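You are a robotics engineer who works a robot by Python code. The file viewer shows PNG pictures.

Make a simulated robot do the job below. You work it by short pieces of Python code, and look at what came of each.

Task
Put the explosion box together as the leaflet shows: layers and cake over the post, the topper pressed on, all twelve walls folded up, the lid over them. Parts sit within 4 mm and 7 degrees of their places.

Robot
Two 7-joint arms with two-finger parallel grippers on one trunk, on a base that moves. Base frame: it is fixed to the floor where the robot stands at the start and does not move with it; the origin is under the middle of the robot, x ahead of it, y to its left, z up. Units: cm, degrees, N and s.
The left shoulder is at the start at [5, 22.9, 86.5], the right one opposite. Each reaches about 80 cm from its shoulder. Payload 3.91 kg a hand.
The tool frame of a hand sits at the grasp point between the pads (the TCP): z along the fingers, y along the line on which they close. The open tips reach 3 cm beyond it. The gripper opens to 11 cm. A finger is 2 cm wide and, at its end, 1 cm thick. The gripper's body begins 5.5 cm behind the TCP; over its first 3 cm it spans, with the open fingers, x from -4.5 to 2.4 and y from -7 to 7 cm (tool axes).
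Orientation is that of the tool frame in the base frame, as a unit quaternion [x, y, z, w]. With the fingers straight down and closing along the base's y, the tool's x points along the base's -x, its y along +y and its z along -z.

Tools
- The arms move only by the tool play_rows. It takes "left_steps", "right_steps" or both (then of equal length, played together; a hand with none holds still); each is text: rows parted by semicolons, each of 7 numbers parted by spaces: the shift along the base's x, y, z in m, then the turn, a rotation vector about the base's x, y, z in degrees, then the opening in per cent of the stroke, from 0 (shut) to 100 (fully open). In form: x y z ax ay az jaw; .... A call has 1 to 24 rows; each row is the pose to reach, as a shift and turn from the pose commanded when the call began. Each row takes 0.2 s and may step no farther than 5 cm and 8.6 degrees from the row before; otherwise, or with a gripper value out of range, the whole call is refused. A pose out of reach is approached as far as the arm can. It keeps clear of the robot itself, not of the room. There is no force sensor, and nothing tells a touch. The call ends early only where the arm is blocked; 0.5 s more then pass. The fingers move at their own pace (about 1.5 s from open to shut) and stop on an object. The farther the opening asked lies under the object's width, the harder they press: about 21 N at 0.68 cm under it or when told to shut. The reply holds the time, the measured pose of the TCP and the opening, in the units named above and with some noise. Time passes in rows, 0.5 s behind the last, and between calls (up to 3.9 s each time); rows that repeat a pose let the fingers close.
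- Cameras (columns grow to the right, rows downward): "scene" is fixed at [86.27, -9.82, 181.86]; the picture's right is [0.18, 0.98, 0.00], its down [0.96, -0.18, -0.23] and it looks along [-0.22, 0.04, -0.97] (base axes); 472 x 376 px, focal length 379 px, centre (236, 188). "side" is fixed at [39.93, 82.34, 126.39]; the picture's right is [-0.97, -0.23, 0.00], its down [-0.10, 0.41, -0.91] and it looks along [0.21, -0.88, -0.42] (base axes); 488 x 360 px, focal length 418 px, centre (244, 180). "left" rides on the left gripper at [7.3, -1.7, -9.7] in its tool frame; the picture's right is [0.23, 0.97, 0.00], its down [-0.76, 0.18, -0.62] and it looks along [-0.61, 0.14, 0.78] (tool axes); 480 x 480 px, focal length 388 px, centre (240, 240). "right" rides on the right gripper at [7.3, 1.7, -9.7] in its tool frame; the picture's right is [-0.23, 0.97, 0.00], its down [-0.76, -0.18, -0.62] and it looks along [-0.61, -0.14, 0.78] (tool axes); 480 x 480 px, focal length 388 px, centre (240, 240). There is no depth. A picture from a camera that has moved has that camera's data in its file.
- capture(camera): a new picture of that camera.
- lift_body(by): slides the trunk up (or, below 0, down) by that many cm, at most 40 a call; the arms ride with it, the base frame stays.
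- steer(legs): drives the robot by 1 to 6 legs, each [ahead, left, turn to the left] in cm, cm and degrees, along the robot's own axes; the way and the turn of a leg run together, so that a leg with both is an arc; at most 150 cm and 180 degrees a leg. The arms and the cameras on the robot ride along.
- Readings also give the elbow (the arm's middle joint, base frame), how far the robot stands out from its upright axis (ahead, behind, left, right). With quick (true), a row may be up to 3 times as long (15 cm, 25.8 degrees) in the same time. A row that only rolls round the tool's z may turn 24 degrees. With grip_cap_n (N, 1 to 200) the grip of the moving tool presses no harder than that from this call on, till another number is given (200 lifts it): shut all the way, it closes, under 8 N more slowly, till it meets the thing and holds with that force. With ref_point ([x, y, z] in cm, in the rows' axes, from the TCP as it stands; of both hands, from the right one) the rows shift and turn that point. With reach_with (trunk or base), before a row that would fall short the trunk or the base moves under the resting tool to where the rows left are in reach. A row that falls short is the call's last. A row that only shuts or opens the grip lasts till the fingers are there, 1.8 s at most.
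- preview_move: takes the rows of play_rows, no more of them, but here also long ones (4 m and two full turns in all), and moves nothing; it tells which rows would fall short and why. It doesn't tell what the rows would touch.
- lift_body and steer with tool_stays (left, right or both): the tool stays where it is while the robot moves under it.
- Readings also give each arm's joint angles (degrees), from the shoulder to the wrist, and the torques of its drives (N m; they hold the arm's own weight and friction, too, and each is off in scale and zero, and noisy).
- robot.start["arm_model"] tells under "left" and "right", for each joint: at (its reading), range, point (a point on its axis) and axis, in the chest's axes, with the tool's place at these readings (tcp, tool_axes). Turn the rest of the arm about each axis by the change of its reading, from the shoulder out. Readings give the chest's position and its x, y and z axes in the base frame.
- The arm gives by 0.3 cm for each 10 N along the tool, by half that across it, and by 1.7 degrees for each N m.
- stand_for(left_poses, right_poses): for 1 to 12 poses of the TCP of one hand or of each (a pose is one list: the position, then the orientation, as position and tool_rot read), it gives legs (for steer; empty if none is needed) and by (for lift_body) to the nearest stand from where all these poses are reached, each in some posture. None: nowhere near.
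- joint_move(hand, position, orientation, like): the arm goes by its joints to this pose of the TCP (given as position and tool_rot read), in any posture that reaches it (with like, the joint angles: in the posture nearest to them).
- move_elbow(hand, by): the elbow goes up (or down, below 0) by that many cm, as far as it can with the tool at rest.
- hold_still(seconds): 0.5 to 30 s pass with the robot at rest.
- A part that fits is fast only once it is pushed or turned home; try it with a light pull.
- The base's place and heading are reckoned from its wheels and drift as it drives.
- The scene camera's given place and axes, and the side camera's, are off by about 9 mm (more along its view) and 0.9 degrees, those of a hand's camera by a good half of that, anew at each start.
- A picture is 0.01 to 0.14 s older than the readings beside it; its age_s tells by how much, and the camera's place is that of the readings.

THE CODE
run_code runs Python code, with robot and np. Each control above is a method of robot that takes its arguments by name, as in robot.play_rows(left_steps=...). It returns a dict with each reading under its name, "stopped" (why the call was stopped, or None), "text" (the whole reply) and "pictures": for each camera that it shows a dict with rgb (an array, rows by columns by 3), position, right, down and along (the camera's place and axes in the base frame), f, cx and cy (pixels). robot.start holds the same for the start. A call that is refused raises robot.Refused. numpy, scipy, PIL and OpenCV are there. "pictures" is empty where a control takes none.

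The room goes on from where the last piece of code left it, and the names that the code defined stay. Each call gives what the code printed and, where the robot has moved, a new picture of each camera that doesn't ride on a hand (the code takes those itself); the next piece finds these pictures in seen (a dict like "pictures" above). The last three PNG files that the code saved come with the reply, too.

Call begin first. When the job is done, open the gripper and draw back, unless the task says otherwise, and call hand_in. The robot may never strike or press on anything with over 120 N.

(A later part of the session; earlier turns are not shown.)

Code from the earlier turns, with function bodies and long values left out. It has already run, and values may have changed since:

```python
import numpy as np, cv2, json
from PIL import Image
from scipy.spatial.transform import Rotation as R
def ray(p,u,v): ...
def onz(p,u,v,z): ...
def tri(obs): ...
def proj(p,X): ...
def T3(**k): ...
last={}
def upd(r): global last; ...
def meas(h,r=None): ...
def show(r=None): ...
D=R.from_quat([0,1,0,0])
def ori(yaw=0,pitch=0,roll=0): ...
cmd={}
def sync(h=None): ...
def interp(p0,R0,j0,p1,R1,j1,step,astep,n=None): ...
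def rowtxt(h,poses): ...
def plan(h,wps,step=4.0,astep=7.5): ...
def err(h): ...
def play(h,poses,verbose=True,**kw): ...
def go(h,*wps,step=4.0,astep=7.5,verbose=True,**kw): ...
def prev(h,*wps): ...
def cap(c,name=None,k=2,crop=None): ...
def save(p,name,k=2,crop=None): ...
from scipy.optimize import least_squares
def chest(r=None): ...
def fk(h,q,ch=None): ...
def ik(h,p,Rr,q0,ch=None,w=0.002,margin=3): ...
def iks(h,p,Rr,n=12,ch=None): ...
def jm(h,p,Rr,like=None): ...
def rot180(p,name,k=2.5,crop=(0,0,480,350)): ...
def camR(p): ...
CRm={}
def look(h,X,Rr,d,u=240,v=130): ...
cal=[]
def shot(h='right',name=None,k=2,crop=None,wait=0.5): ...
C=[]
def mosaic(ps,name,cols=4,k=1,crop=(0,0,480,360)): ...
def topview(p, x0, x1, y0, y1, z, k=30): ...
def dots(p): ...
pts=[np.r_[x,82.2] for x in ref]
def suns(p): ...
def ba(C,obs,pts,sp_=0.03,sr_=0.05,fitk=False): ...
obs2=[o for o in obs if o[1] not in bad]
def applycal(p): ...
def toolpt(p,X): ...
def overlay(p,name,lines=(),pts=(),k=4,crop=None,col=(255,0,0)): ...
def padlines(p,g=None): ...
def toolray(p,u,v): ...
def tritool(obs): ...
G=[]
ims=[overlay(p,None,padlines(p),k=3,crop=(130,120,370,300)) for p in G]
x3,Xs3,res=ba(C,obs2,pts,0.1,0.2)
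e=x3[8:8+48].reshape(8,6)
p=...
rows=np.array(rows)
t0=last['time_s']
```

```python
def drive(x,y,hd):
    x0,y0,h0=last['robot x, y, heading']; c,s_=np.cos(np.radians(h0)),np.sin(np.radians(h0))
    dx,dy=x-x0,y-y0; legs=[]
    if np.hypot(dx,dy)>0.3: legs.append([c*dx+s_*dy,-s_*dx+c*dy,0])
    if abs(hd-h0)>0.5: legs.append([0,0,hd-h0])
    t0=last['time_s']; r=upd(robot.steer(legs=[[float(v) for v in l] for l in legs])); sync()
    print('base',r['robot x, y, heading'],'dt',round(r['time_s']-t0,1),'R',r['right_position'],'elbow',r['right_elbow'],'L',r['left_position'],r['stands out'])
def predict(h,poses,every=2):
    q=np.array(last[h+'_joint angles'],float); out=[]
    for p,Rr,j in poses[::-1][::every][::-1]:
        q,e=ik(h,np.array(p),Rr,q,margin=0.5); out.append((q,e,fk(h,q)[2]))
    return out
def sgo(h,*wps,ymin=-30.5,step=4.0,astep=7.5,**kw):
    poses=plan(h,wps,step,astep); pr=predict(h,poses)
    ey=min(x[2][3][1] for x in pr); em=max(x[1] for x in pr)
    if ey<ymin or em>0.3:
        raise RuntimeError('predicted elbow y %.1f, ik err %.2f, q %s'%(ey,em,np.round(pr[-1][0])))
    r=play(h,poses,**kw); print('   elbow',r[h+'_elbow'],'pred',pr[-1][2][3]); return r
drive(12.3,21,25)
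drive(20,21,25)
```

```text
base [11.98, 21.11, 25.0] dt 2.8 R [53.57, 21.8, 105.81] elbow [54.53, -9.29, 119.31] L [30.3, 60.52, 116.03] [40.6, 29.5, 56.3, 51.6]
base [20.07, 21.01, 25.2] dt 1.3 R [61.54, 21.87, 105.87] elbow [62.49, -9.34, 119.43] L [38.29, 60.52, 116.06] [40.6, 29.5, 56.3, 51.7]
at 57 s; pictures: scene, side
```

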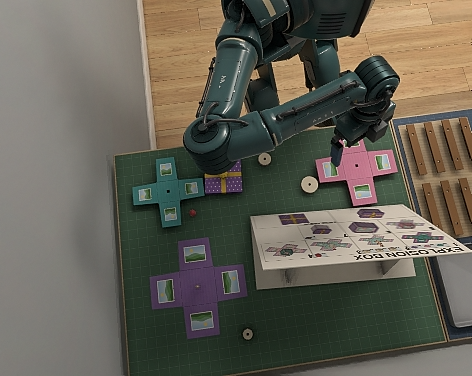

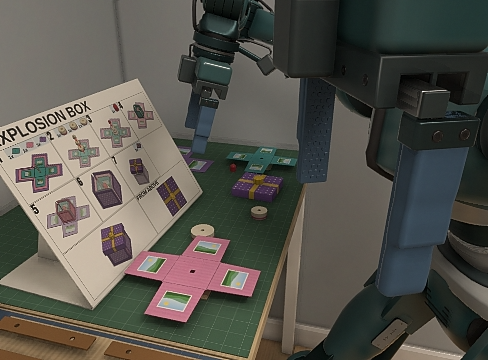

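```python
r=upd(robot.move_elbow(hand='right',by=10)); print(r['right_elbow'],r['right_joint angles'],r['chest position']); sync('right')
sgo('right',([68,0,104],ori(0,5),100))
sgo('right',([76,-17,98],ori(0,0)))
pA=shot('right','a',2.5,(0,0,480,360))
```

```text
[58.5, -9.86, 128.75] [136.3, 46.6, -117.2, 127.4, 105.0, -75.0, 73.5] [20.32, 21.06, 112.98]
right at [ 67.92   0.1  103.88] err [-0.08  0.1  -0.12] [ 0.12  0.19 -0.22] gap 11.03 q [141.4, 86.9, -122.9, 121.3, 97.7, -101.9, 59.5]
   elbow [50.14, -23.94, 114.9] pred [ 50.37 -24.22 115.03]
right at [ 76.09 -16.99  97.78] err [ 0.09  0.01 -0.22] [-0.11  0.   -0.  ] gap 11.03 q [131.1, 94.8, -120.7, 89.8, 86.5, -100.3, 20.7]
   elbow [47.52, -25.45, 111.45] pred [ 47.77 -25.61 111.25]
at 62 s; pictures: scene, side, a.png
```

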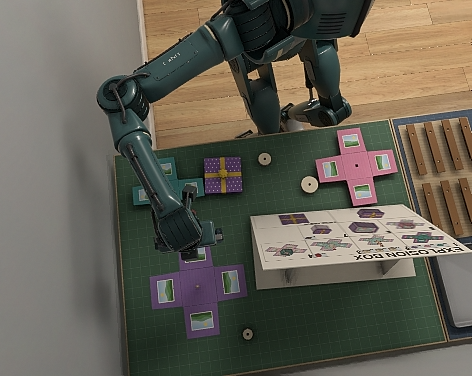

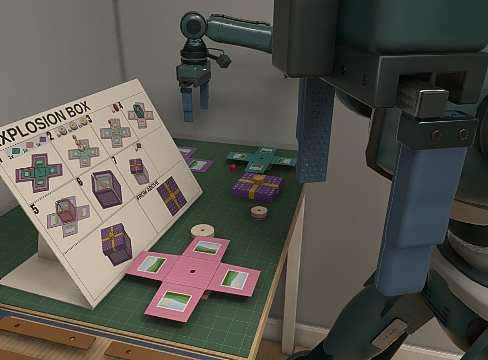

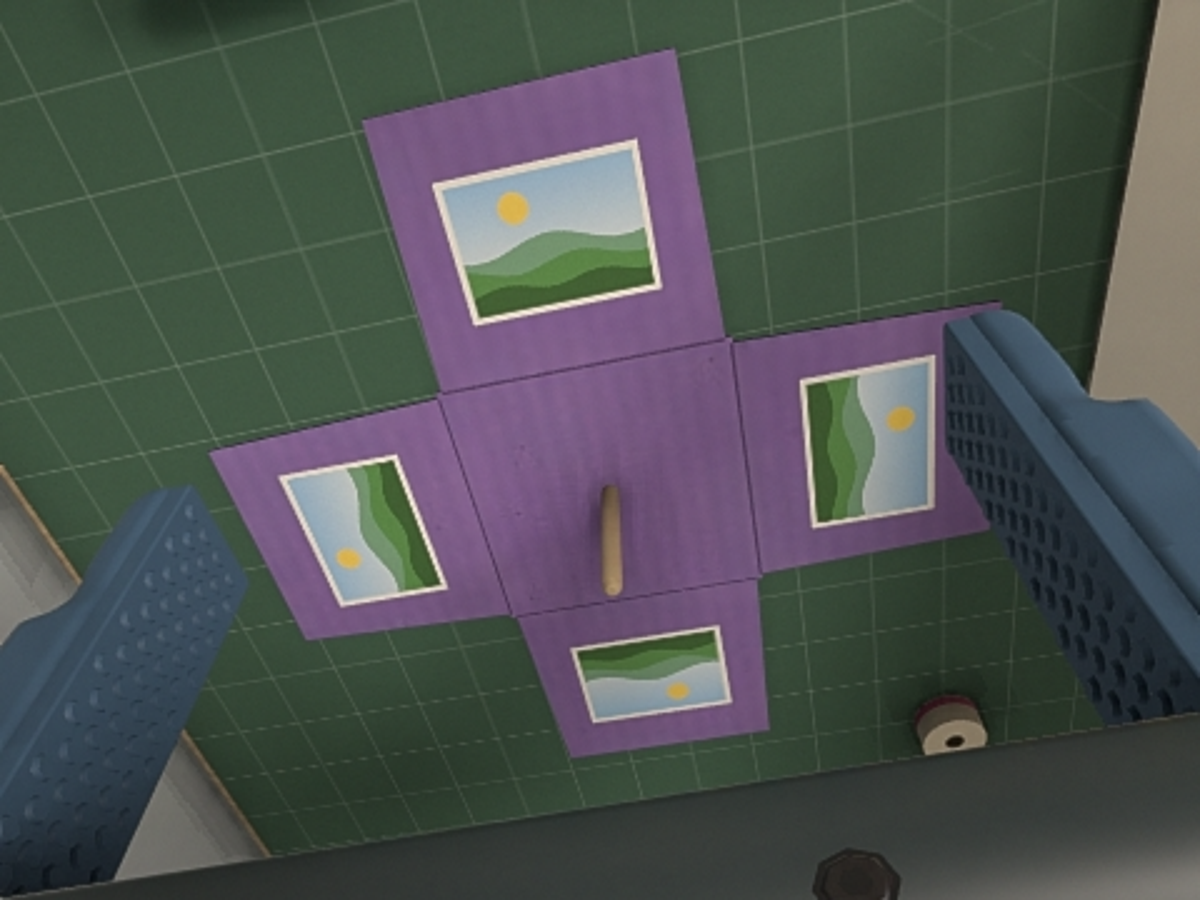

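```python
sgo('right',([76,-14,92],ori(-25,0)))
pB=shot('right','b',2.5,(0,0,480,360))
sgo('right',([74,-19,87],ori(3,10)))
pC=shot('right','c',2.5,(0,0,480,360))
Image.fromarray(topview(pA,72,100,-33,-5,80.15,40)).save('a.png')
```

```text
right at [ 76.11 -13.89  91.83] err [ 0.11  0.11 -0.17] [-0.17  0.27 -0.18] gap 11.03 q [123.8, 92.9, -125.9, 93.3, 88.2, -88.2, 51.2]
   elbow [48.47, -25.49, 111.84] pred [ 48.21 -25.45 111.83]
right at [ 74.36 -18.84  86.9 ] err [ 0.36  0.16 -0.1 ] [-0.26  0.12 -0.03] gap 11.03 q [119.3, 106.6, -124.3, 98.3, 77.9, -75.9, 17.2]
   elbow [42.12, -27.16, 108.59] pred [ 41.86 -27.34 108.01]
at 65 s; pictures: scene, side, b.png, c.png, a.png
```

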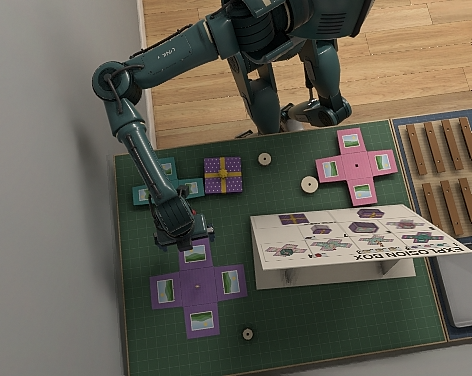

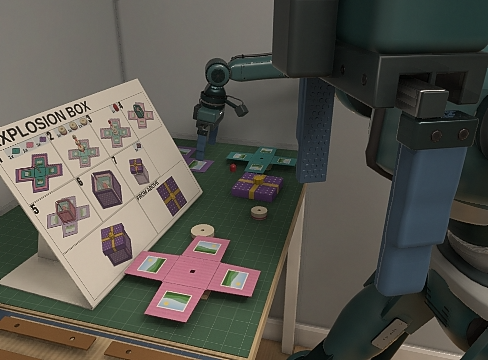

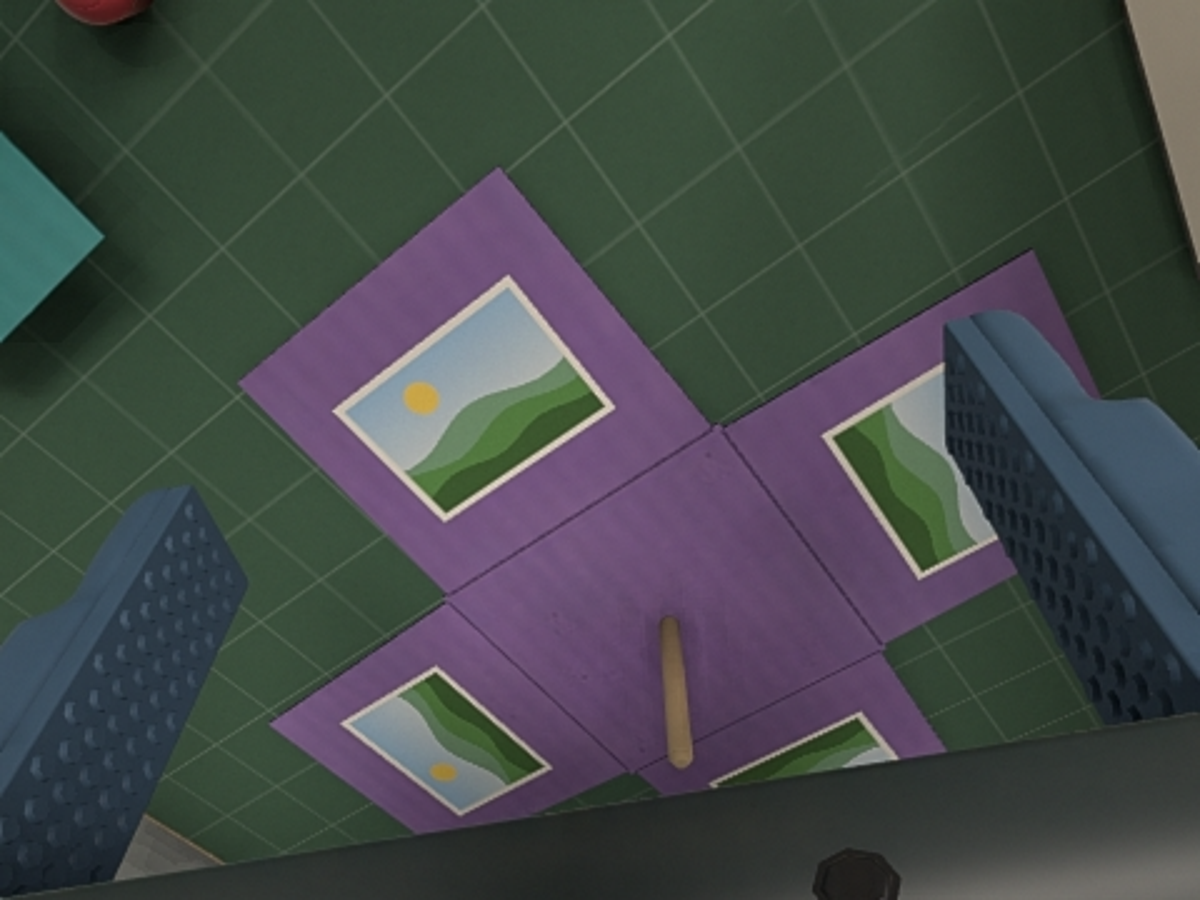

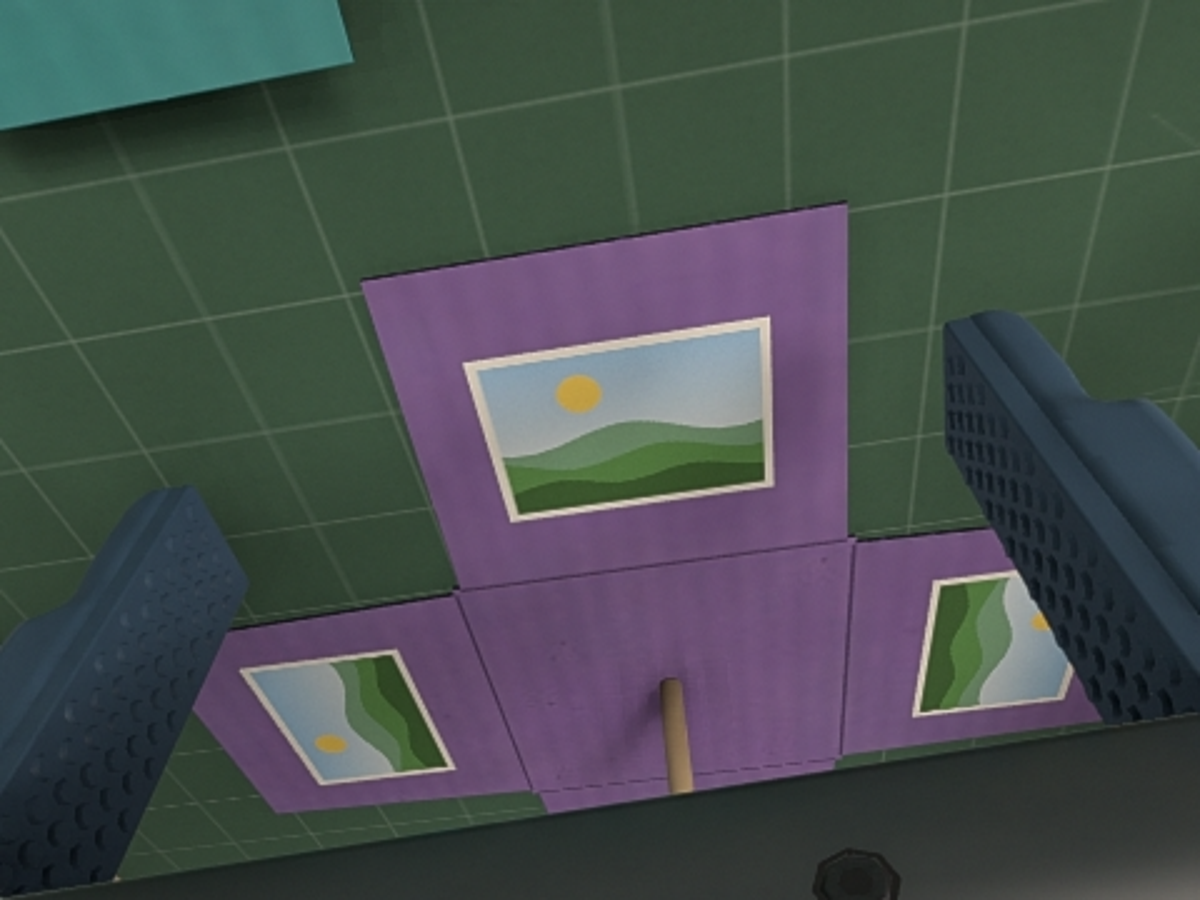

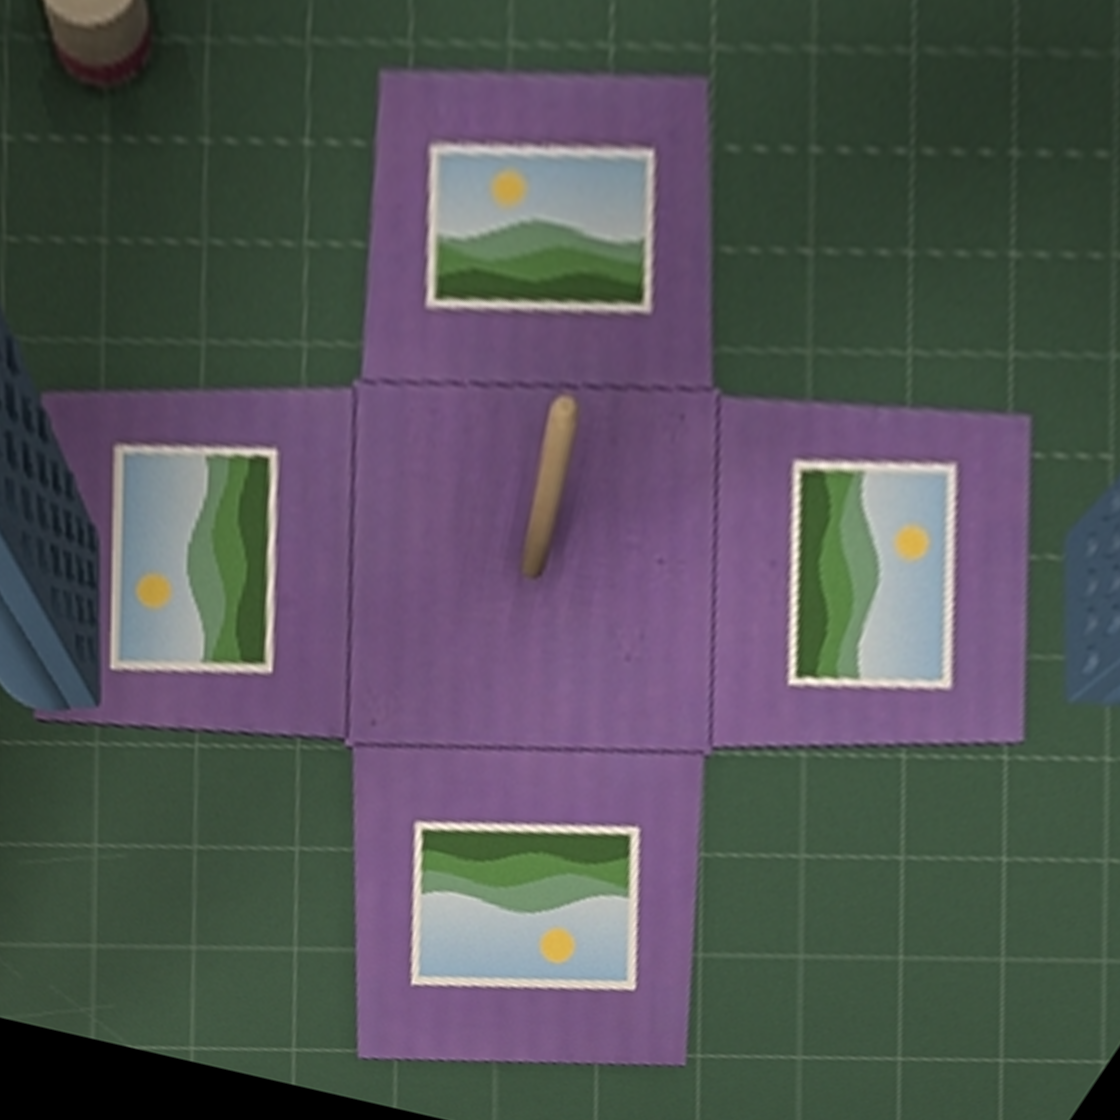

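```python
# dims: a half floor, L wall length, w0,w1 half widths at hinge and tip, photo: r0,r1 (from centre), pw half width
DIM={'purple':np.array([4.5,7.8,4.38,4.08,6.4,10.5,2.8]),'teal':np.array([2.95,6.7,2.85,2.5,4.7,8.0,1.62]),'pink':np.array([3.75,7.2,3.62,3.3,5.5,9.2,2.2])}
def wallpts(d,k,ang,P2):
    P2=np.array(P2,float); r=P2[:,0]-d[0]; c,s_=np.cos(np.radians(ang)),np.sin(np.radians(ang))
    return R.from_euler('z',90*k,degrees=True).apply(np.c_[d[0]+r*c,P2[:,1],r*s_])
def segs(d,angs=(0,0,0,0),walls=range(4),photo=True):
    a,L,w0,w1,r0,r1,pw=d; S=[]
    for k in walls:
        o=wallpts(d,k,angs[k],[[a+.1,w0],[a+L,w1],[a+L,-w1],[a+.1,-w0]]); S+=[o[0:2],o[1:3],o[2:4]]
        if photo:
            o=wallpts(d,k,angs[k],[[r0,pw],[r1,pw],[r1,-pw],[r0,-pw],[r0,pw]]); S+=[o[i:i+2] for i in range(4)]
    return np.array(S)
def poseR(x): return R.from_euler('zyx',[x[3],x[4] if len(x)>4 else 0,x[5] if len(x)>5 else 0],degrees=True)
def place(x,S): return (poseR(x).apply(np.reshape(S,(-1,3)))+x[:3]).reshape(np.shape(S))
def gripmask(p):
    m=np.ones((480,480),np.uint8); g=p['gap']/2
    if p['h']=='right': cv2.fillPoly(m,[np.array([[0,352],[480,280],[480,480],[0,480]])],0)
    else: cv2.fillPoly(m,[np.array([[0,288],[480,360],[480,480],[0,480]])],0)
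    for sg in(-1,1):
        V=[[x,sg*(g+y),z] for x in(-1.15,1.15) for y,z in((-.15,3.05),(1.15,3.05),(-.15,-5),(1.9,0),(2.4,-5))]
        uv=proj(p,toolpt(p,np.array(V)+[0,.1,0])); cv2.fillConvexPoly(m,cv2.convexHull(uv.astype(np.int32)),0)
    return cv2.erode(m,np.ones((5,5),np.uint8))
def edgefit(ps,model,x0,free,rngs=(8,4,2.5,2),n=9,verbose=True):
    x=np.array(x0,float); free=list(free); t=np.linspace(.12,.88,n)[None,:,None]
    ims=[cv2.GaussianBlur(p['rgb'].astype(np.float32),(0,0),0.6) for p in ps]; ms=[gripmask(p) if 'gap' in p else np.ones(p['rgb'].shape[:2]) for p in ps]
    def smp(x): S=model(x); return (S[:,:1]*(1-t)+S[:,1:]*t).reshape(-1,3),np.repeat(S[:,1]-S[:,0],n,0)
    for rg in rngs:
        Xp,T=smp(x); M=[]
        for p,im,m in zip(ps,ims,ms):
            uv=proj(p,Xp); tg=proj(p,Xp+T*0.01)-uv; tg/=np.linalg.norm(tg,axis=1,keepdims=True)+1e-12; nr=np.c_[-tg[:,1],tg[:,0]]
            H,W=m.shape; ok=(uv[:,0]>4)&(uv[:,0]<W-4)&(uv[:,1]>4)&(uv[:,1]<H-4); ok[ok]&=m[uv[ok,1].astype(int),uv[ok,0].astype(int)]>0
            ss=np.arange(-rg-.5,rg+.51,.25); pr=0
            for off in(-1.5,0,1.5):
                Q=(uv[:,None]+nr[:,None]*ss[None,:,None]+tg[:,None]*off-.5).astype(np.float32); pr=pr+cv2.remap(im,Q[...,0],Q[...,1],cv2.INTER_CUBIC)/3
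            gr=np.linalg.norm(pr[:,4:]-pr[:,:-4],axis=2); sc=ss[2:-2]
            j=(gr*np.exp(-(sc/rg)**2*0.7)).argmax(1); ok&=gr[np.arange(len(j)),j]>6
            w=np.clip(gr-0.6*gr[np.arange(len(j)),j][:,None],0,None)*(np.abs(sc[None]-sc[j][:,None])<1.3); d=(w*sc).sum(1)/(w.sum(1)+1e-9)
            M.append((p,ok,(uv+nr*d[:,None])[ok],nr[ok]))
        def f(y):
            xx=x.copy(); xx[free]=y; Xp,_=smp(xx)
            return np.r_[np.concatenate([((proj(p,Xp[ok])-q)*nr).sum(1) for p,ok,q,nr in M]),(y-np.array(x0)[free])*0.02]
        o=least_squares(f,x[free],loss='cauchy',f_scale=max(0.4,rg/4)); x[free]=o.x
    if verbose: print('fit',x,'n',len(o.fun),'med',round(float(np.median(np.abs(o.fun))),2),'in',round(float((np.abs(o.fun)<1).mean()),2))
    return x
mfull=lambda x: place(x[:4],segs(x[4:]))
for q in (pA,pB,pC):
    edgefit([q],mfull,np.r_[85.85,-18.3,80.15,-1.3,DIM['purple']],[0,1,2,3])
xf=edgefit([pA,pB,pC],mfull,np.r_[85.85,-18.3,80.15,-1.3,DIM['purple']],[0,1,2,3,5,6,7,8,9,10])
DIM['purple']=xf[4:]; BOX=xf[:4]
for q in (pA,pB,pC): edgefit([q],mfull,xf,[0,1,2,3])
xt=edgefit([C[1],C[2],C[6]],mfull,np.r_[59.6,-23.2,82.15,-1,DIM['teal']],[0,1,2,3,5,6,7,8,9,10]); DIM['teal']=xt[4:]
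overlay(pB,'a',mfull(xf),k=2.5,crop=(0,0,480,360));
print(tri([(pA,612/2.5,588/2.5),(pB,682/2.5,757/2.5)]))
```

```text
fit [ 85.77 -18.31  80.25  -1.32   4.5    7.8    4.38   4.08   6.4   10.5    2.8 ] n 232 med 0.13 in 1.0
fit [ 85.81 -18.18  80.34  -1.26   4.5    7.8    4.38   4.08   6.4   10.5    2.8 ] n 160 med 0.17 in 1.0
fit [ 85.78 -18.3   80.32  -1.2    4.5    7.8    4.38   4.08   6.4   10.5    2.8 ] n 147 med 0.16 in 0.96
fit [ 85.72 -18.3   80.37  -1.29   4.5    7.77   4.36   4.06   6.58  10.42   2.78] n 537 med 0.23 in 0.89
fit [ 85.69 -18.29  80.39  -1.32   4.5    7.77   4.36   4.06   6.58  10.42   2.78] n 233 med 0.06 in 1.0
fit [ 85.75 -18.14  80.43  -1.28   4.5    7.77   4.36   4.06   6.58  10.42   2.78] n 159 med 0.06 in 1.0
fit [ 85.71 -18.3   80.38  -1.25   4.5    7.77   4.36   4.06   6.58  10.42   2.78] n 145 med 0.09 in 1.0
fit [ 59.57 -22.96  82.3   -1.33   2.95   6.59   2.79   2.49   4.81   7.89   1.53] n 660 med 0.27 in 0.84
(array([ 86.06, -18.34,  85.1 ]), [0.05, 0.05])
at 65 s; pictures: a.png
```

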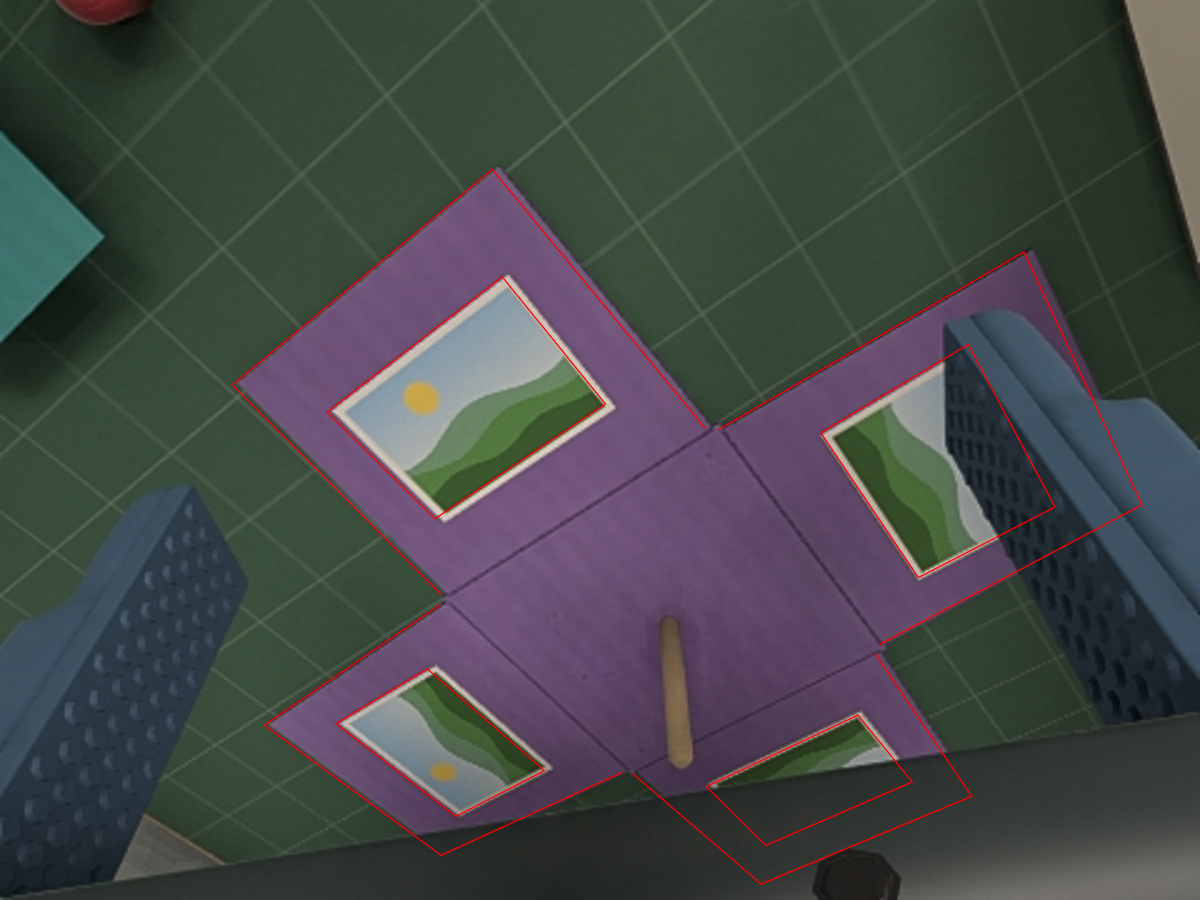

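```python
def segs(d,angs=(0,0,0,0),walls=range(4),photo=True):
    a,L,w0,w1,r0,r1,pw=d; S=[]
    for k in walls:
        o=wallpts(d,k,angs[k],[[a+.1,w0],[a+L,w1],[a+L,-w1],[a+.1,-w0]]); S+=[o[0:2],o[1:3],o[2:4]]
        o=wallpts(d,k,angs[k],[[r0,pw],[r1,pw],[r1,-pw],[r0,-pw],[r0,pw]]); S+=[o[i:i+2] for i in range(4)]
    return np.array(S)
def edgefit(ps,model,x0,free,rngs=(8,4,2.5,2),n=9,verbose=True,pol=(0,0,0,1,1,1,1)):
    x=np.array(x0,float); free=list(free); t=np.linspace(.12,.88,n)[None,:,None]
    ims=[cv2.GaussianBlur(p['rgb'].astype(np.float32),(0,0),0.6) for p in ps]; ms=[gripmask(p) if 'gap' in p else np.ones(p['rgb'].shape[:2]) for p in ps]
    def smp(x): S=model(x); return (S[:,:1]*(1-t)+S[:,1:]*t).reshape(-1,3),np.repeat(S[:,1]-S[:,0],n,0)
    PL=np.repeat(np.resize(pol,len(model(x))),n)
    for rg in rngs:
        Xp,T=smp(x); M=[]
        for p,im,m in zip(ps,ims,ms):
            uv=proj(p,Xp); tg=proj(p,Xp+T*0.01)-uv; tg/=np.linalg.norm(tg,axis=1,keepdims=True)+1e-12; nr=np.c_[-tg[:,1],tg[:,0]]
            H,W=m.shape; ok=(uv[:,0]>4)&(uv[:,0]<W-4)&(uv[:,1]>4)&(uv[:,1]<H-4)&((Xp-p['position'])@p['along']>1); ok[ok]&=m[uv[ok,1].astype(int),uv[ok,0].astype(int)]>0
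            ss=np.arange(-rg-.5,rg+.51,.25); pr=0
            for off in(-1.5,0,1.5):
                Q=(uv[:,None]+nr[:,None]*ss[None,:,None]+tg[:,None]*off-.5).astype(np.float32); pr=pr+cv2.remap(im,Q[...,0],Q[...,1],cv2.INTER_CUBIC)/3
            df=pr[:,4:]-pr[:,:-4]; gr=np.linalg.norm(df,axis=2); sc=ss[2:-2]
            gr=np.where(PL[:,None]>0,np.clip(df.sum(2)/1.73,0,None),gr)
            j=(gr*np.exp(-(sc/rg)**2*0.7)).argmax(1); ok&=gr[np.arange(len(j)),j]>6
            w=np.clip(gr-0.6*gr[np.arange(len(j)),j][:,None],0,None)*(np.abs(sc[None]-sc[j][:,None])<1.3); d=(w*sc).sum(1)/(w.sum(1)+1e-9)
            M.append((p,ok,(uv+nr*d[:,None])[ok],nr[ok]))
        def f(y):
            xx=x.copy(); xx[free]=y; Xp,_=smp(xx)
            return np.r_[np.concatenate([((proj(p,Xp[ok])-q)*nr).sum(1) for p,ok,q,nr in M]),(y-np.array(x0)[free])*0.02]
        o=least_squares(f,x[free],loss='cauchy',f_scale=max(0.3,rg/4)); x[free]=o.x
    if verbose: print('fit',x,'n',len(o.fun),'med',round(float(np.median(np.abs(o.fun))),2),'in',round(float((np.abs(o.fun)<1).mean()),2))
    return x
ds=[]
for q in (pA,pB,pC):
    ds.append(edgefit([q],mfull,np.r_[85.85,-18.3,80.25,-1.3,4.5,7.8,4.38,4.08,6.4,10.5,2.8],[0,1,3,5,6,7,8,9,10]))
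DIM['purple']=np.mean(ds,0)[4:]
m6=lambda name,**k:(lambda x: place(x,segs(DIM[name],**k)))
for q in (pA,pB,pC): edgefit([q],m6('purple'),[85.85,-18.3,80.25,-1.3,0,0],range(6))
ds=[edgefit([q],mfull,np.r_[59.6,-23.0,82.2,-1.3,2.95,6.7,2.85,2.5,4.7,8.0,1.62],[0,1,3,5,6,7,8,9,10]) for q in (C[1],C[2],C[6])]
DIM['teal']=np.mean(ds,0)[4:]
```

```text
fit [ 85.77 -18.31  80.25  -1.32   4.5    7.82   4.37   4.08   6.42  10.48   2.79] n 238 med 0.07 in 1.0
fit [ 85.87 -18.21  80.25  -1.27   4.5    7.87   4.39   4.09   6.44  10.51   2.8 ] n 167 med 0.05 in 1.0
fit [ 85.88 -18.31  80.25  -1.25   4.5    7.87   4.39   4.1    6.45  10.51   2.8 ] n 151 med 0.07 in 1.0
fit [ 85.8  -18.32  80.2   -1.33   0.12   0.01] n 235 med 0.05 in 1.0
fit [ 85.86 -18.2   80.27  -1.27   0.05   0.03] n 164 med 0.05 in 1.0
fit [ 85.84 -18.31  80.27  -1.27   0.11  -0.09] n 147 med 0.07 in 1.0
fit [ 59.59 -23.03  82.2   -1.26   2.95   6.61   2.79   2.49   4.61   7.9    1.53] n 204 med 0.13 in 1.0
fit [ 59.57 -23.29  82.2   -1.37   2.95   6.69   2.83   2.51   4.67   7.96   1.55] n 253 med 0.12 in 1.0
fit [ 59.63 -23.01  82.2   -1.32   2.95   6.63   2.8    2.5    4.65   7.9    1.53] n 218 med 0.1 in 1.0
at 65 s; pictures: none, as the robot has not moved
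```

```python
RTC=R.concatenate([p['R'].inv()*camR(p) for p in C+G+[pA,pB,pC]]).mean()   # camera in tool
TIPV=np.array([-7.20,-2.14,12.70])
def toolof(p): Rt=camR(p)*RTC.inv(); return p['position']+Rt.apply(TIPV),Rt
def tcp_for(tip,Rr): return np.array(tip,float)-Rr.apply([0,0,3.])
def gapj(g): return float(np.clip(g/11.03*100,0,100))
BOX=np.array([85.84,-18.3,80.25,-1.28])
def boxpt(x,v): return x[:3]+R.from_euler('z',x[3],degrees=True).apply(v)
def inbox(x,P): return poseR(x).inv().apply(np.array(P)-x[:3])
Rr=ori(BOX[3],0)
sgo('right',(tcp_for(boxpt(BOX,[-12.2,0,1.5]),Rr),Rr,gapj(9.3)))
p=shot('right','a',2.5,(0,0,480,360))
xb=edgefit([p],m6('purple'),np.r_[BOX,0,0],range(6)); tp,Rt=toolof(p)
print('tip in box',inbox(xb,tp),'tool axes in box',(poseR(xb).inv()*Rt).as_matrix().round(3),'reading tip',toolpt(p,[0,0,3]),'cam tip',tp,'cmd',cmd['right'][0])
```

```text
right at [ 73.72 -18.08  84.61] err [ 0.08 -0.05 -0.14] [ 0.11 -0.12 -0.21] gap 9.32 q [110.4, 98.2, -123.7, 92.2, 86.6, -76.5, 21.9]
   elbow [45.85, -26.31, 110.69] pred [ 45.56 -26.5  110.34]
fit [ 85.86 -18.42  80.28  -1.33   0.07   0.11] n 77 med 0.05 in 1.0
tip in box [-11.93   0.01   1.52] tool axes in box [[-1.    0.    0.01]
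 [ 0.    1.    0.  ]
 [-0.01  0.   -1.  ]] reading tip [ 73.74 -18.06  81.63] cam tip [ 73.94 -18.14  81.81] cmd [ 73.64 -18.03  84.75]
at 67 s; pictures: scene, side, a.png
```

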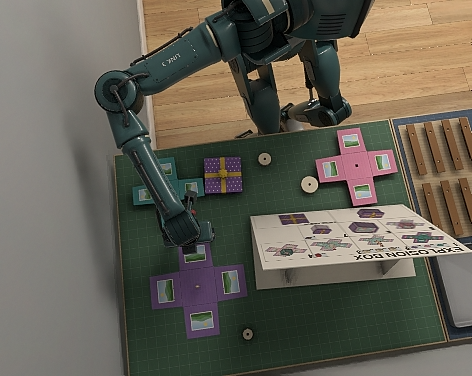

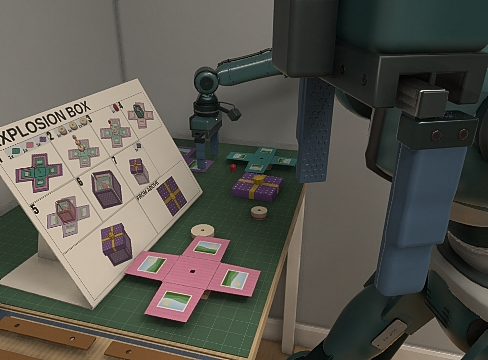

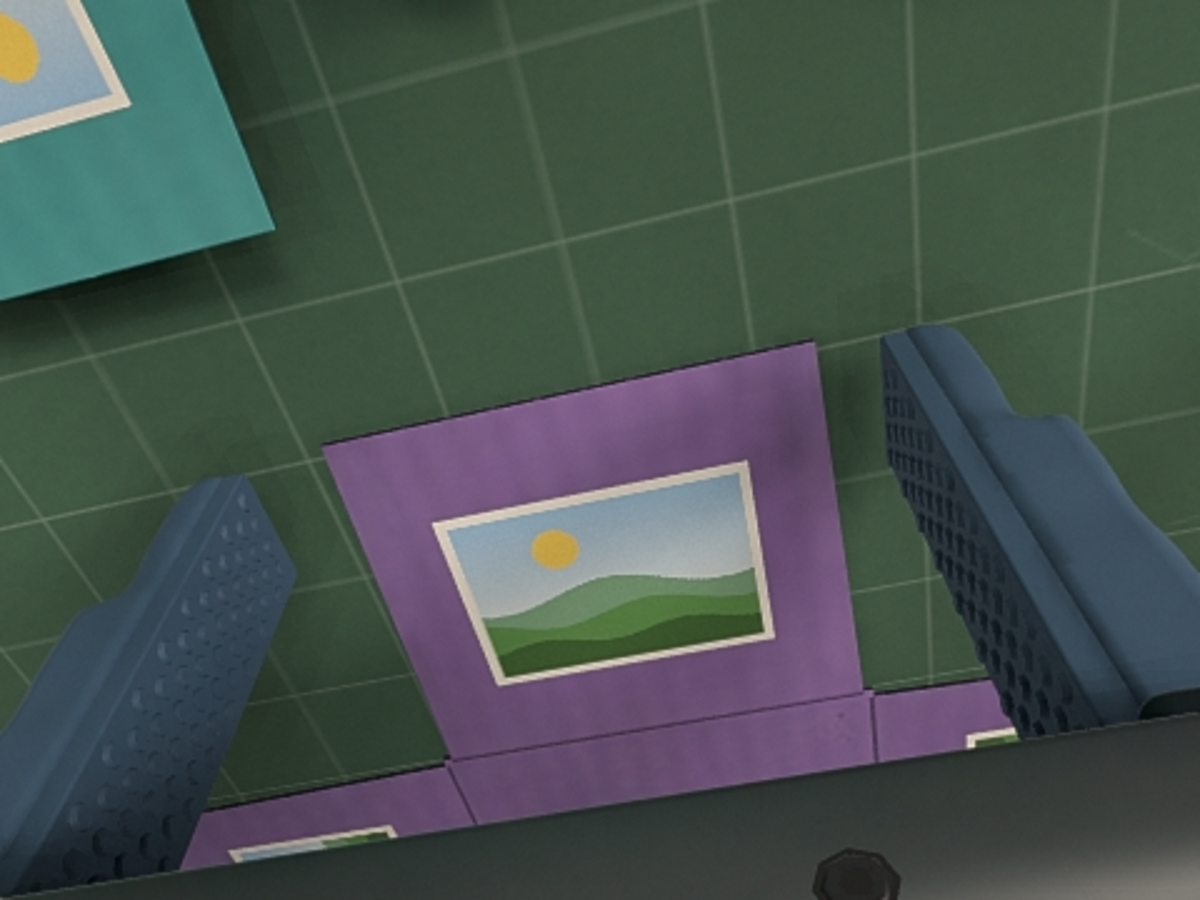

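```python
def nudge(h,d,j=None,**kw): return go(h,(cmd[h][0]+np.array(d,float),None,j),verbose=False,**kw)
def rel(name='purple',x0=None,**k):
    p=shot('right',wait=0); x0=np.r_[BOX,0,0] if x0 is None else x0
    xb=edgefit([p],m6(name,**k),x0,range(6),verbose=False); tp,Rt=toolof(p)
    return p,xb,inbox(xb,tp),np.degrees((poseR(xb).inv()*Rt*D.inv()).as_rotvec())
nudge('right',[-0.2,0,-1.1])
for i in range(14):
    p,xb,t,a=rel(); print('cmd z %.2f'%(cmd['right'][0][2]-3),'read %.2f'%toolpt(p,[0,0,3])[2],'cam %.2f'%toolof(p)[0][2],'rel',t.round(3),a,last['right_joint torques'][:4])
    if cmd['right'][0][2]-3<79.8: break
    nudge('right',[0,0,-0.07])
save(p,'a',2.5,(0,0,480,360))
```

```text
cmd z 80.65 read 80.65 cam 80.67 rel [-12.09   0.03   0.5 ] [ 0.07 -0.24 -0.08] [4.17, -4.49, 5.91, -0.25]
cmd z 80.58 read 80.56 cam 80.66 rel [-12.11   0.04   0.42] [-0.03 -0.19 -0.1 ] [3.99, -4.62, 5.84, -0.32]
cmd z 80.51 read 80.40 cam 80.46 rel [-12.11   0.03   0.3 ] [-0.01 -0.23 -0.08] [3.92, -4.67, 5.81, -0.25]
cmd z 80.44 read 80.41 cam 80.46 rel [-12.11   0.03   0.29] [-0.01 -0.2  -0.1 ] [4.34, -4.22, 5.99, -0.01]
cmd z 80.37 read 80.39 cam 80.40 rel [-12.11   0.03   0.2 ] [-0.01 -0.22 -0.09] [4.05, -4.74, 5.9, -0.26]
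cmd z 80.30 read 80.17 cam 80.36 rel [-12.11   0.03   0.09] [-0.03 -0.24 -0.1 ] [3.94, -4.45, 5.8, -0.48]
cmd z 80.23 read 80.17 cam 80.37 rel [-12.12   0.03   0.08] [ 0.01 -0.22 -0.1 ] [4.15, -4.31, 5.95, -0.14]
cmd z 80.16 read 80.12 cam 80.28 rel [-12.11   0.03  -0.04] [-0.01 -0.23 -0.08] [3.86, -4.51, 5.8, -0.47]
cmd z 80.09 read 80.11 cam 80.26 rel [-12.11   0.03  -0.07] [-0.   -0.2  -0.09] [4.3, -4.43, 5.94, -0.18]
cmd z 80.02 read 80.08 cam 80.09 rel [-12.1    0.04  -0.11] [-0.03 -0.23 -0.07] [3.71, -4.53, 5.58, -0.41]
cmd z 79.95 read 80.07 cam 80.02 rel [-12.11   0.04  -0.15] [-0.06 -0.2  -0.11] [3.66, -4.8, 5.17, 0.55]
cmd z 79.88 read 79.92 cam 80.02 rel [-12.1    0.09  -0.16] [-0.15 -0.22 -0.11] [3.33, -3.88, 5.44, -0.49]
cmd z 79.81 read 79.92 cam 80.02 rel [-12.11   0.09  -0.16] [-0.14 -0.2  -0.09] [2.96, -4.36, 4.65, -0.22]
cmd z 79.74 read 79.92 cam 80.02 rel [-12.11   0.09  -0.16] [-0.15 -0.21 -0.08] [3.22, -3.08, 4.3, 0.3]
at 72 s; pictures: scene, side, a.png
```

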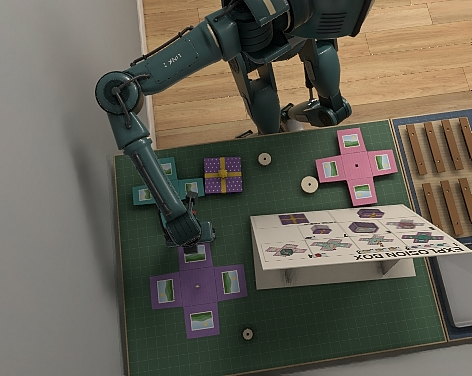

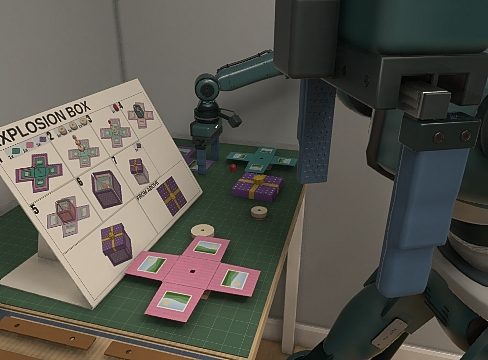

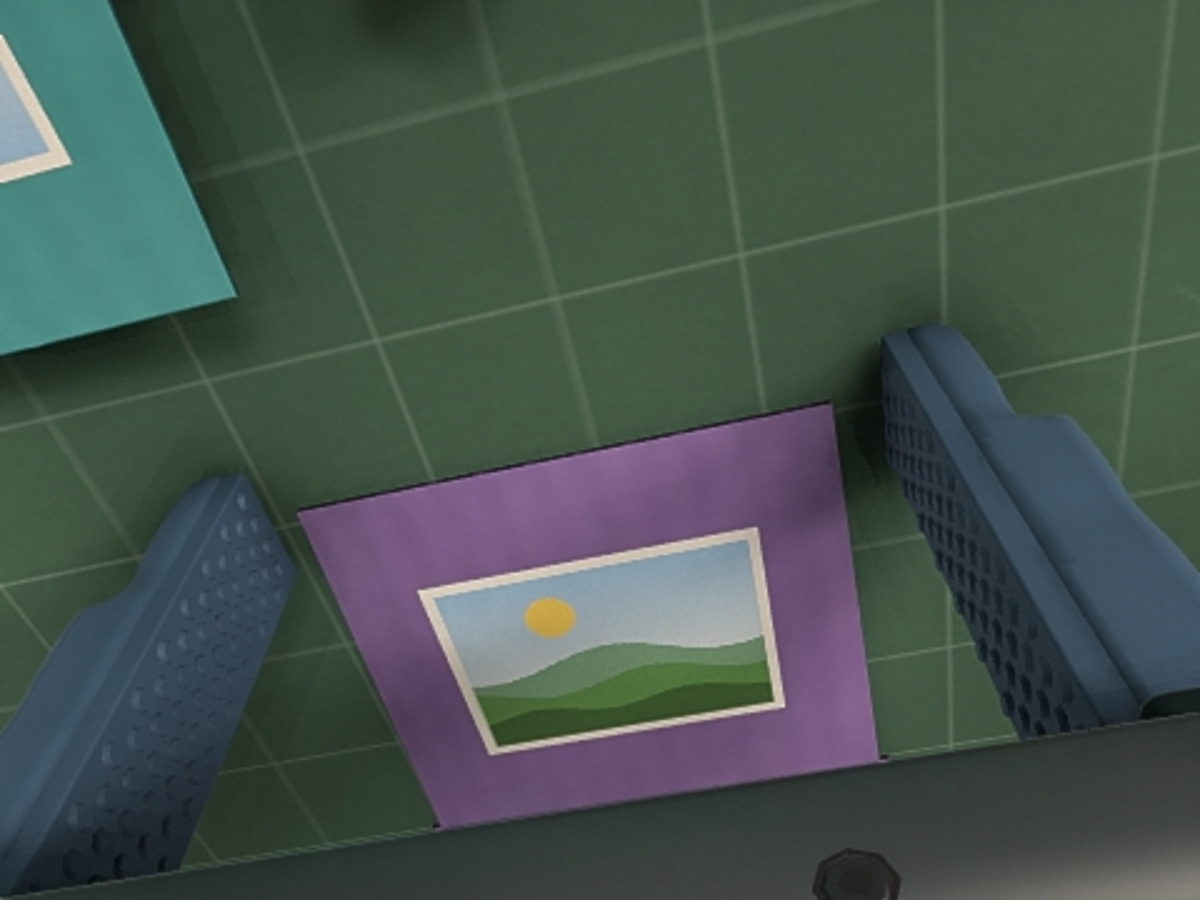

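```python
nudge('right',[0,-0.05,0.2])
p,xb,t,a=rel(); print(t,a)
nudge('right',[0,0,0],j=0,grip_cap_n=3)
print(last['right_finger_gap']); upd(robot.hold_still(seconds=1)); print(last['right_finger_gap'])
p,xb,t,a=rel(); print(t,a,xb)
save(p,'a',2.5,(0,0,480,360))
```

```text
[-12.1    0.09  -0.17] [-0.16 -0.09 -0.08]
8.2
8.2
[-12.15  -0.03  -0.18] [-0.17 -0.07  0.03] [ 85.88 -18.1   80.28  -1.32   0.08   0.19]
at 75 s; pictures: scene, side, a.png
```

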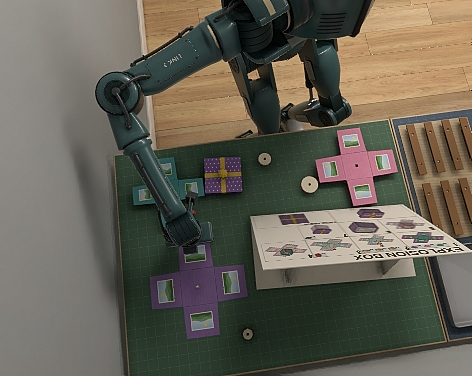

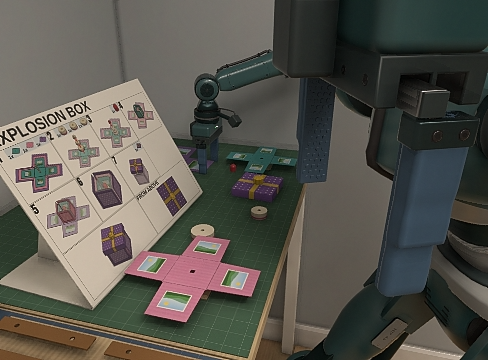

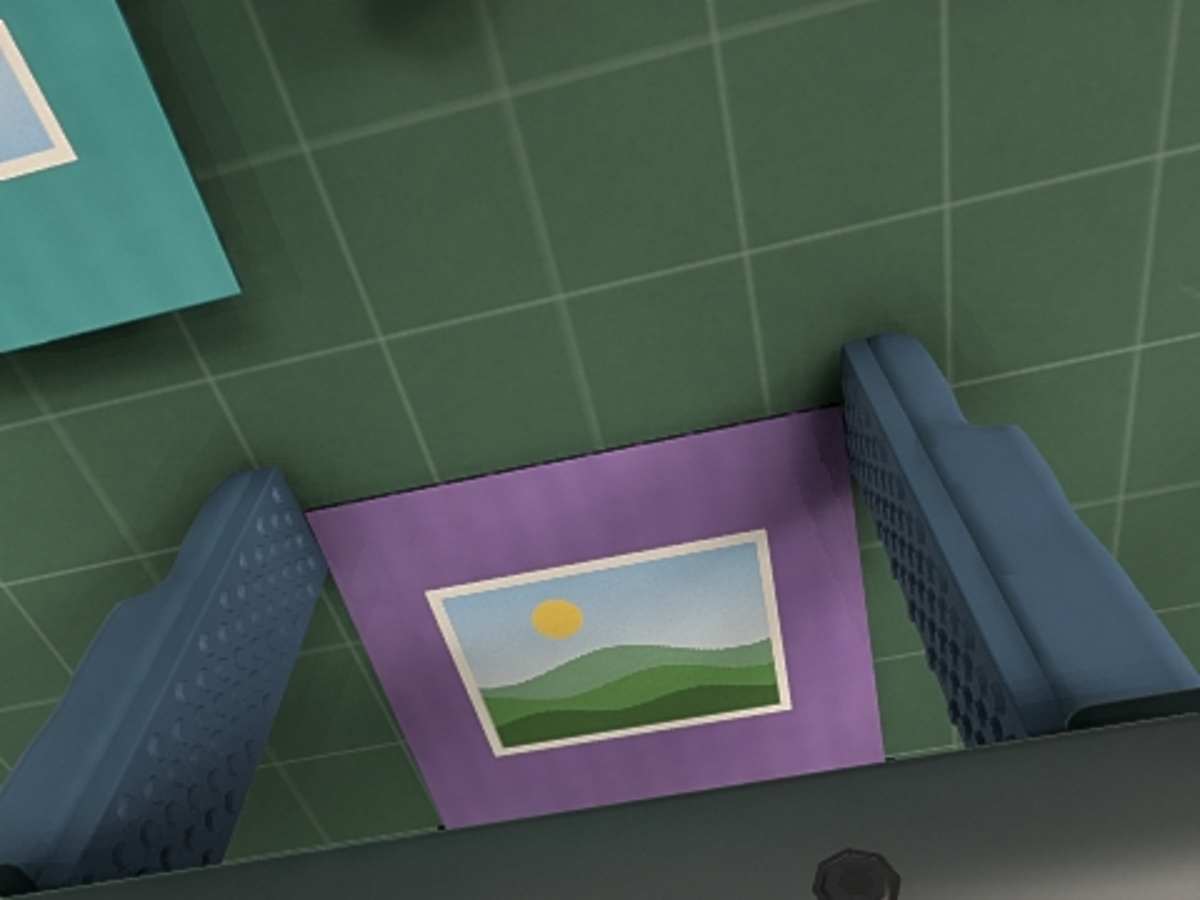

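```python
def arc(h,p0,Rr,uin,r,a0,a1,j,da=2.5):
    n=max(1,int(np.ceil(abs(a1-a0)/da)))
    return [(p0+np.array(uin)*r*(1-np.cos(t))+np.array([0,0,r*np.sin(t)]),Rr,j) for t in np.radians(np.linspace(a0,a1,n+1)[1:])]
p0=cmd['right'][0].copy()+[0,0,0.05]; uin=R.from_euler('z',BOX[3],degrees=True).apply([1,0,0])
play('right',arc('right',p0,Rr,uin,6.8,0,10,0)); p1=shot('right')
play('right',arc('right',p0,Rr,uin,6.8,10,22,0)); p2=shot('right')
mosaic([p1,p2],'a',2,1.6)
```

```text
right at [ 73.69 -18.08  84.26] err [ 0.14 -0.    0.09] [ 0.11 -0.   -0.21] gap 6.69 q [107.8, 97.6, -123.3, 91.9, 87.1, -74.5, 21.9]
right at [ 74.18 -18.12  85.52] err [ 0.24 -0.03 -0.02] [ 0.11 -0.   -0.21] gap 1.65 q [108.4, 97.6, -121.2, 91.8, 87.1, -77.1, 21.7]
at 81 s; pictures: scene, side, a.png
```

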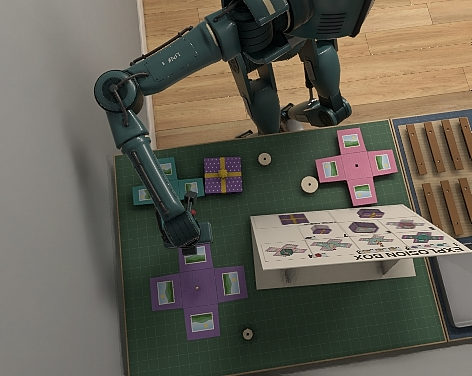

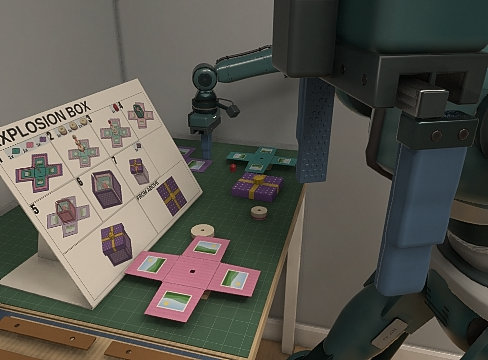

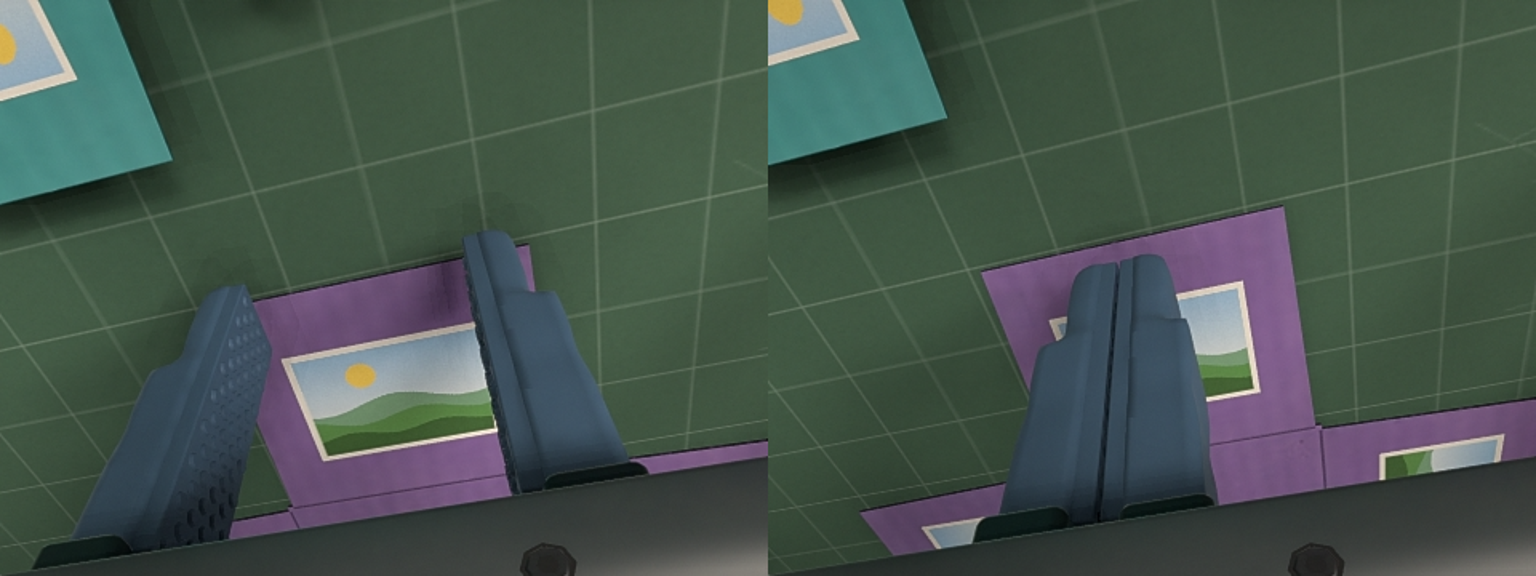

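```python
nudge('right',[0,0,0],j=gapj(9.3))
def servo(target,name='purple',x0=None,tol=0.05,it=3,**k):
    for i in range(it):
        p,xb,t,a=rel(name,x0,**k); d=np.array(target)-t
        if np.abs(d).max()<tol: break
        nudge('right',poseR(xb).apply(d))
    else: p,xb,t,a=rel(name,x0,**k)
    print('servo',t,a,xb); return p,xb,t
p,xb,t=servo([-11.9,0,0.5]); BOX=xb[:4].copy()
def touchdown(zt,name='purple',x0=None,**k):
    for i in range(6):
        p,xb,t,a=rel(name,x0,**k)
        if t[2]<zt+0.015: break
        nudge('right',[0,0,-max(0.05,min(0.5,(t[2]-zt)*0.9))])
    print('touch',i,t,a,'cmd',cmd['right'][0]); return p,xb,t
p,xb,t=touchdown(-0.16)
nudge('right',[0,0,0],j=0,grip_cap_n=3); print(last['right_finger_gap'])
def wallang(xb,name='purple',k=2,a0=0,p=None,rngs=(8,4,2.5,2)):
    p=p or shot('right',wait=0)
    m=lambda x: place(np.r_[x[:4],0,0],segs(DIM[name],angs=[x[4]]*4,walls=[k]))
    x=edgefit([p],m,np.r_[xb[:4],a0],range(5),verbose=False,rngs=rngs); return p,x
L=[];an=0
for i in range(10):
    p,x=wallang(xb,a0=an); an=x[4]; L.append(p)
    print(i,'cmd %.2f'%cmd['right'][0][2],'gap',last['right_finger_gap'],x,inbox(x[:4],toolof(p)[0]))
    if last['right_finger_gap']<7.8: break
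    nudge('right',[0,0,0.1])
mosaic(L,'a',3,1.2,(80,150,400,350))
```

```text
servo [-11.94   0.01   0.53] [-0.   -0.2  -0.14] [ 86.19 -18.33  80.28  -1.23   0.03   0.04]
touch 2 [-11.87  -0.12  -0.15] [-0.09 -0.1  -0.17] cmd [ 74.08 -18.13  82.99]
8.24
0 cmd 82.99 gap 8.24 [ 86.24 -18.31  80.21  -1.     0.01] [-11.92  -0.02  -0.16]
1 cmd 83.09 gap 8.24 [ 86.24 -18.31  80.21  -0.99   0.01] [-11.92  -0.02  -0.16]
2 cmd 83.19 gap 8.21 [ 86.38 -18.36  80.25  -0.89   0.79] [-11.94  -0.02  -0.06]
3 cmd 83.29 gap 8.21 [ 86.4  -18.29  80.32  -1.18   1.63] [-12.02  -0.02   0.08]
4 cmd 83.39 gap 8.2 [ 86.22 -18.32  80.91  -1.02  -6.52] [-11.75  -0.01  -0.44]
5 cmd 83.49 gap 8.18 [ 85.84 -18.27  80.18  -1.07   2.64] [-11.38  -0.01   0.31]
6 cmd 83.59 gap 6.58 [ 86.65 -18.28  80.31  -1.17  -0.06] [-12.23  -0.04   0.39]
at 91 s; pictures: scene, side, a.png
```

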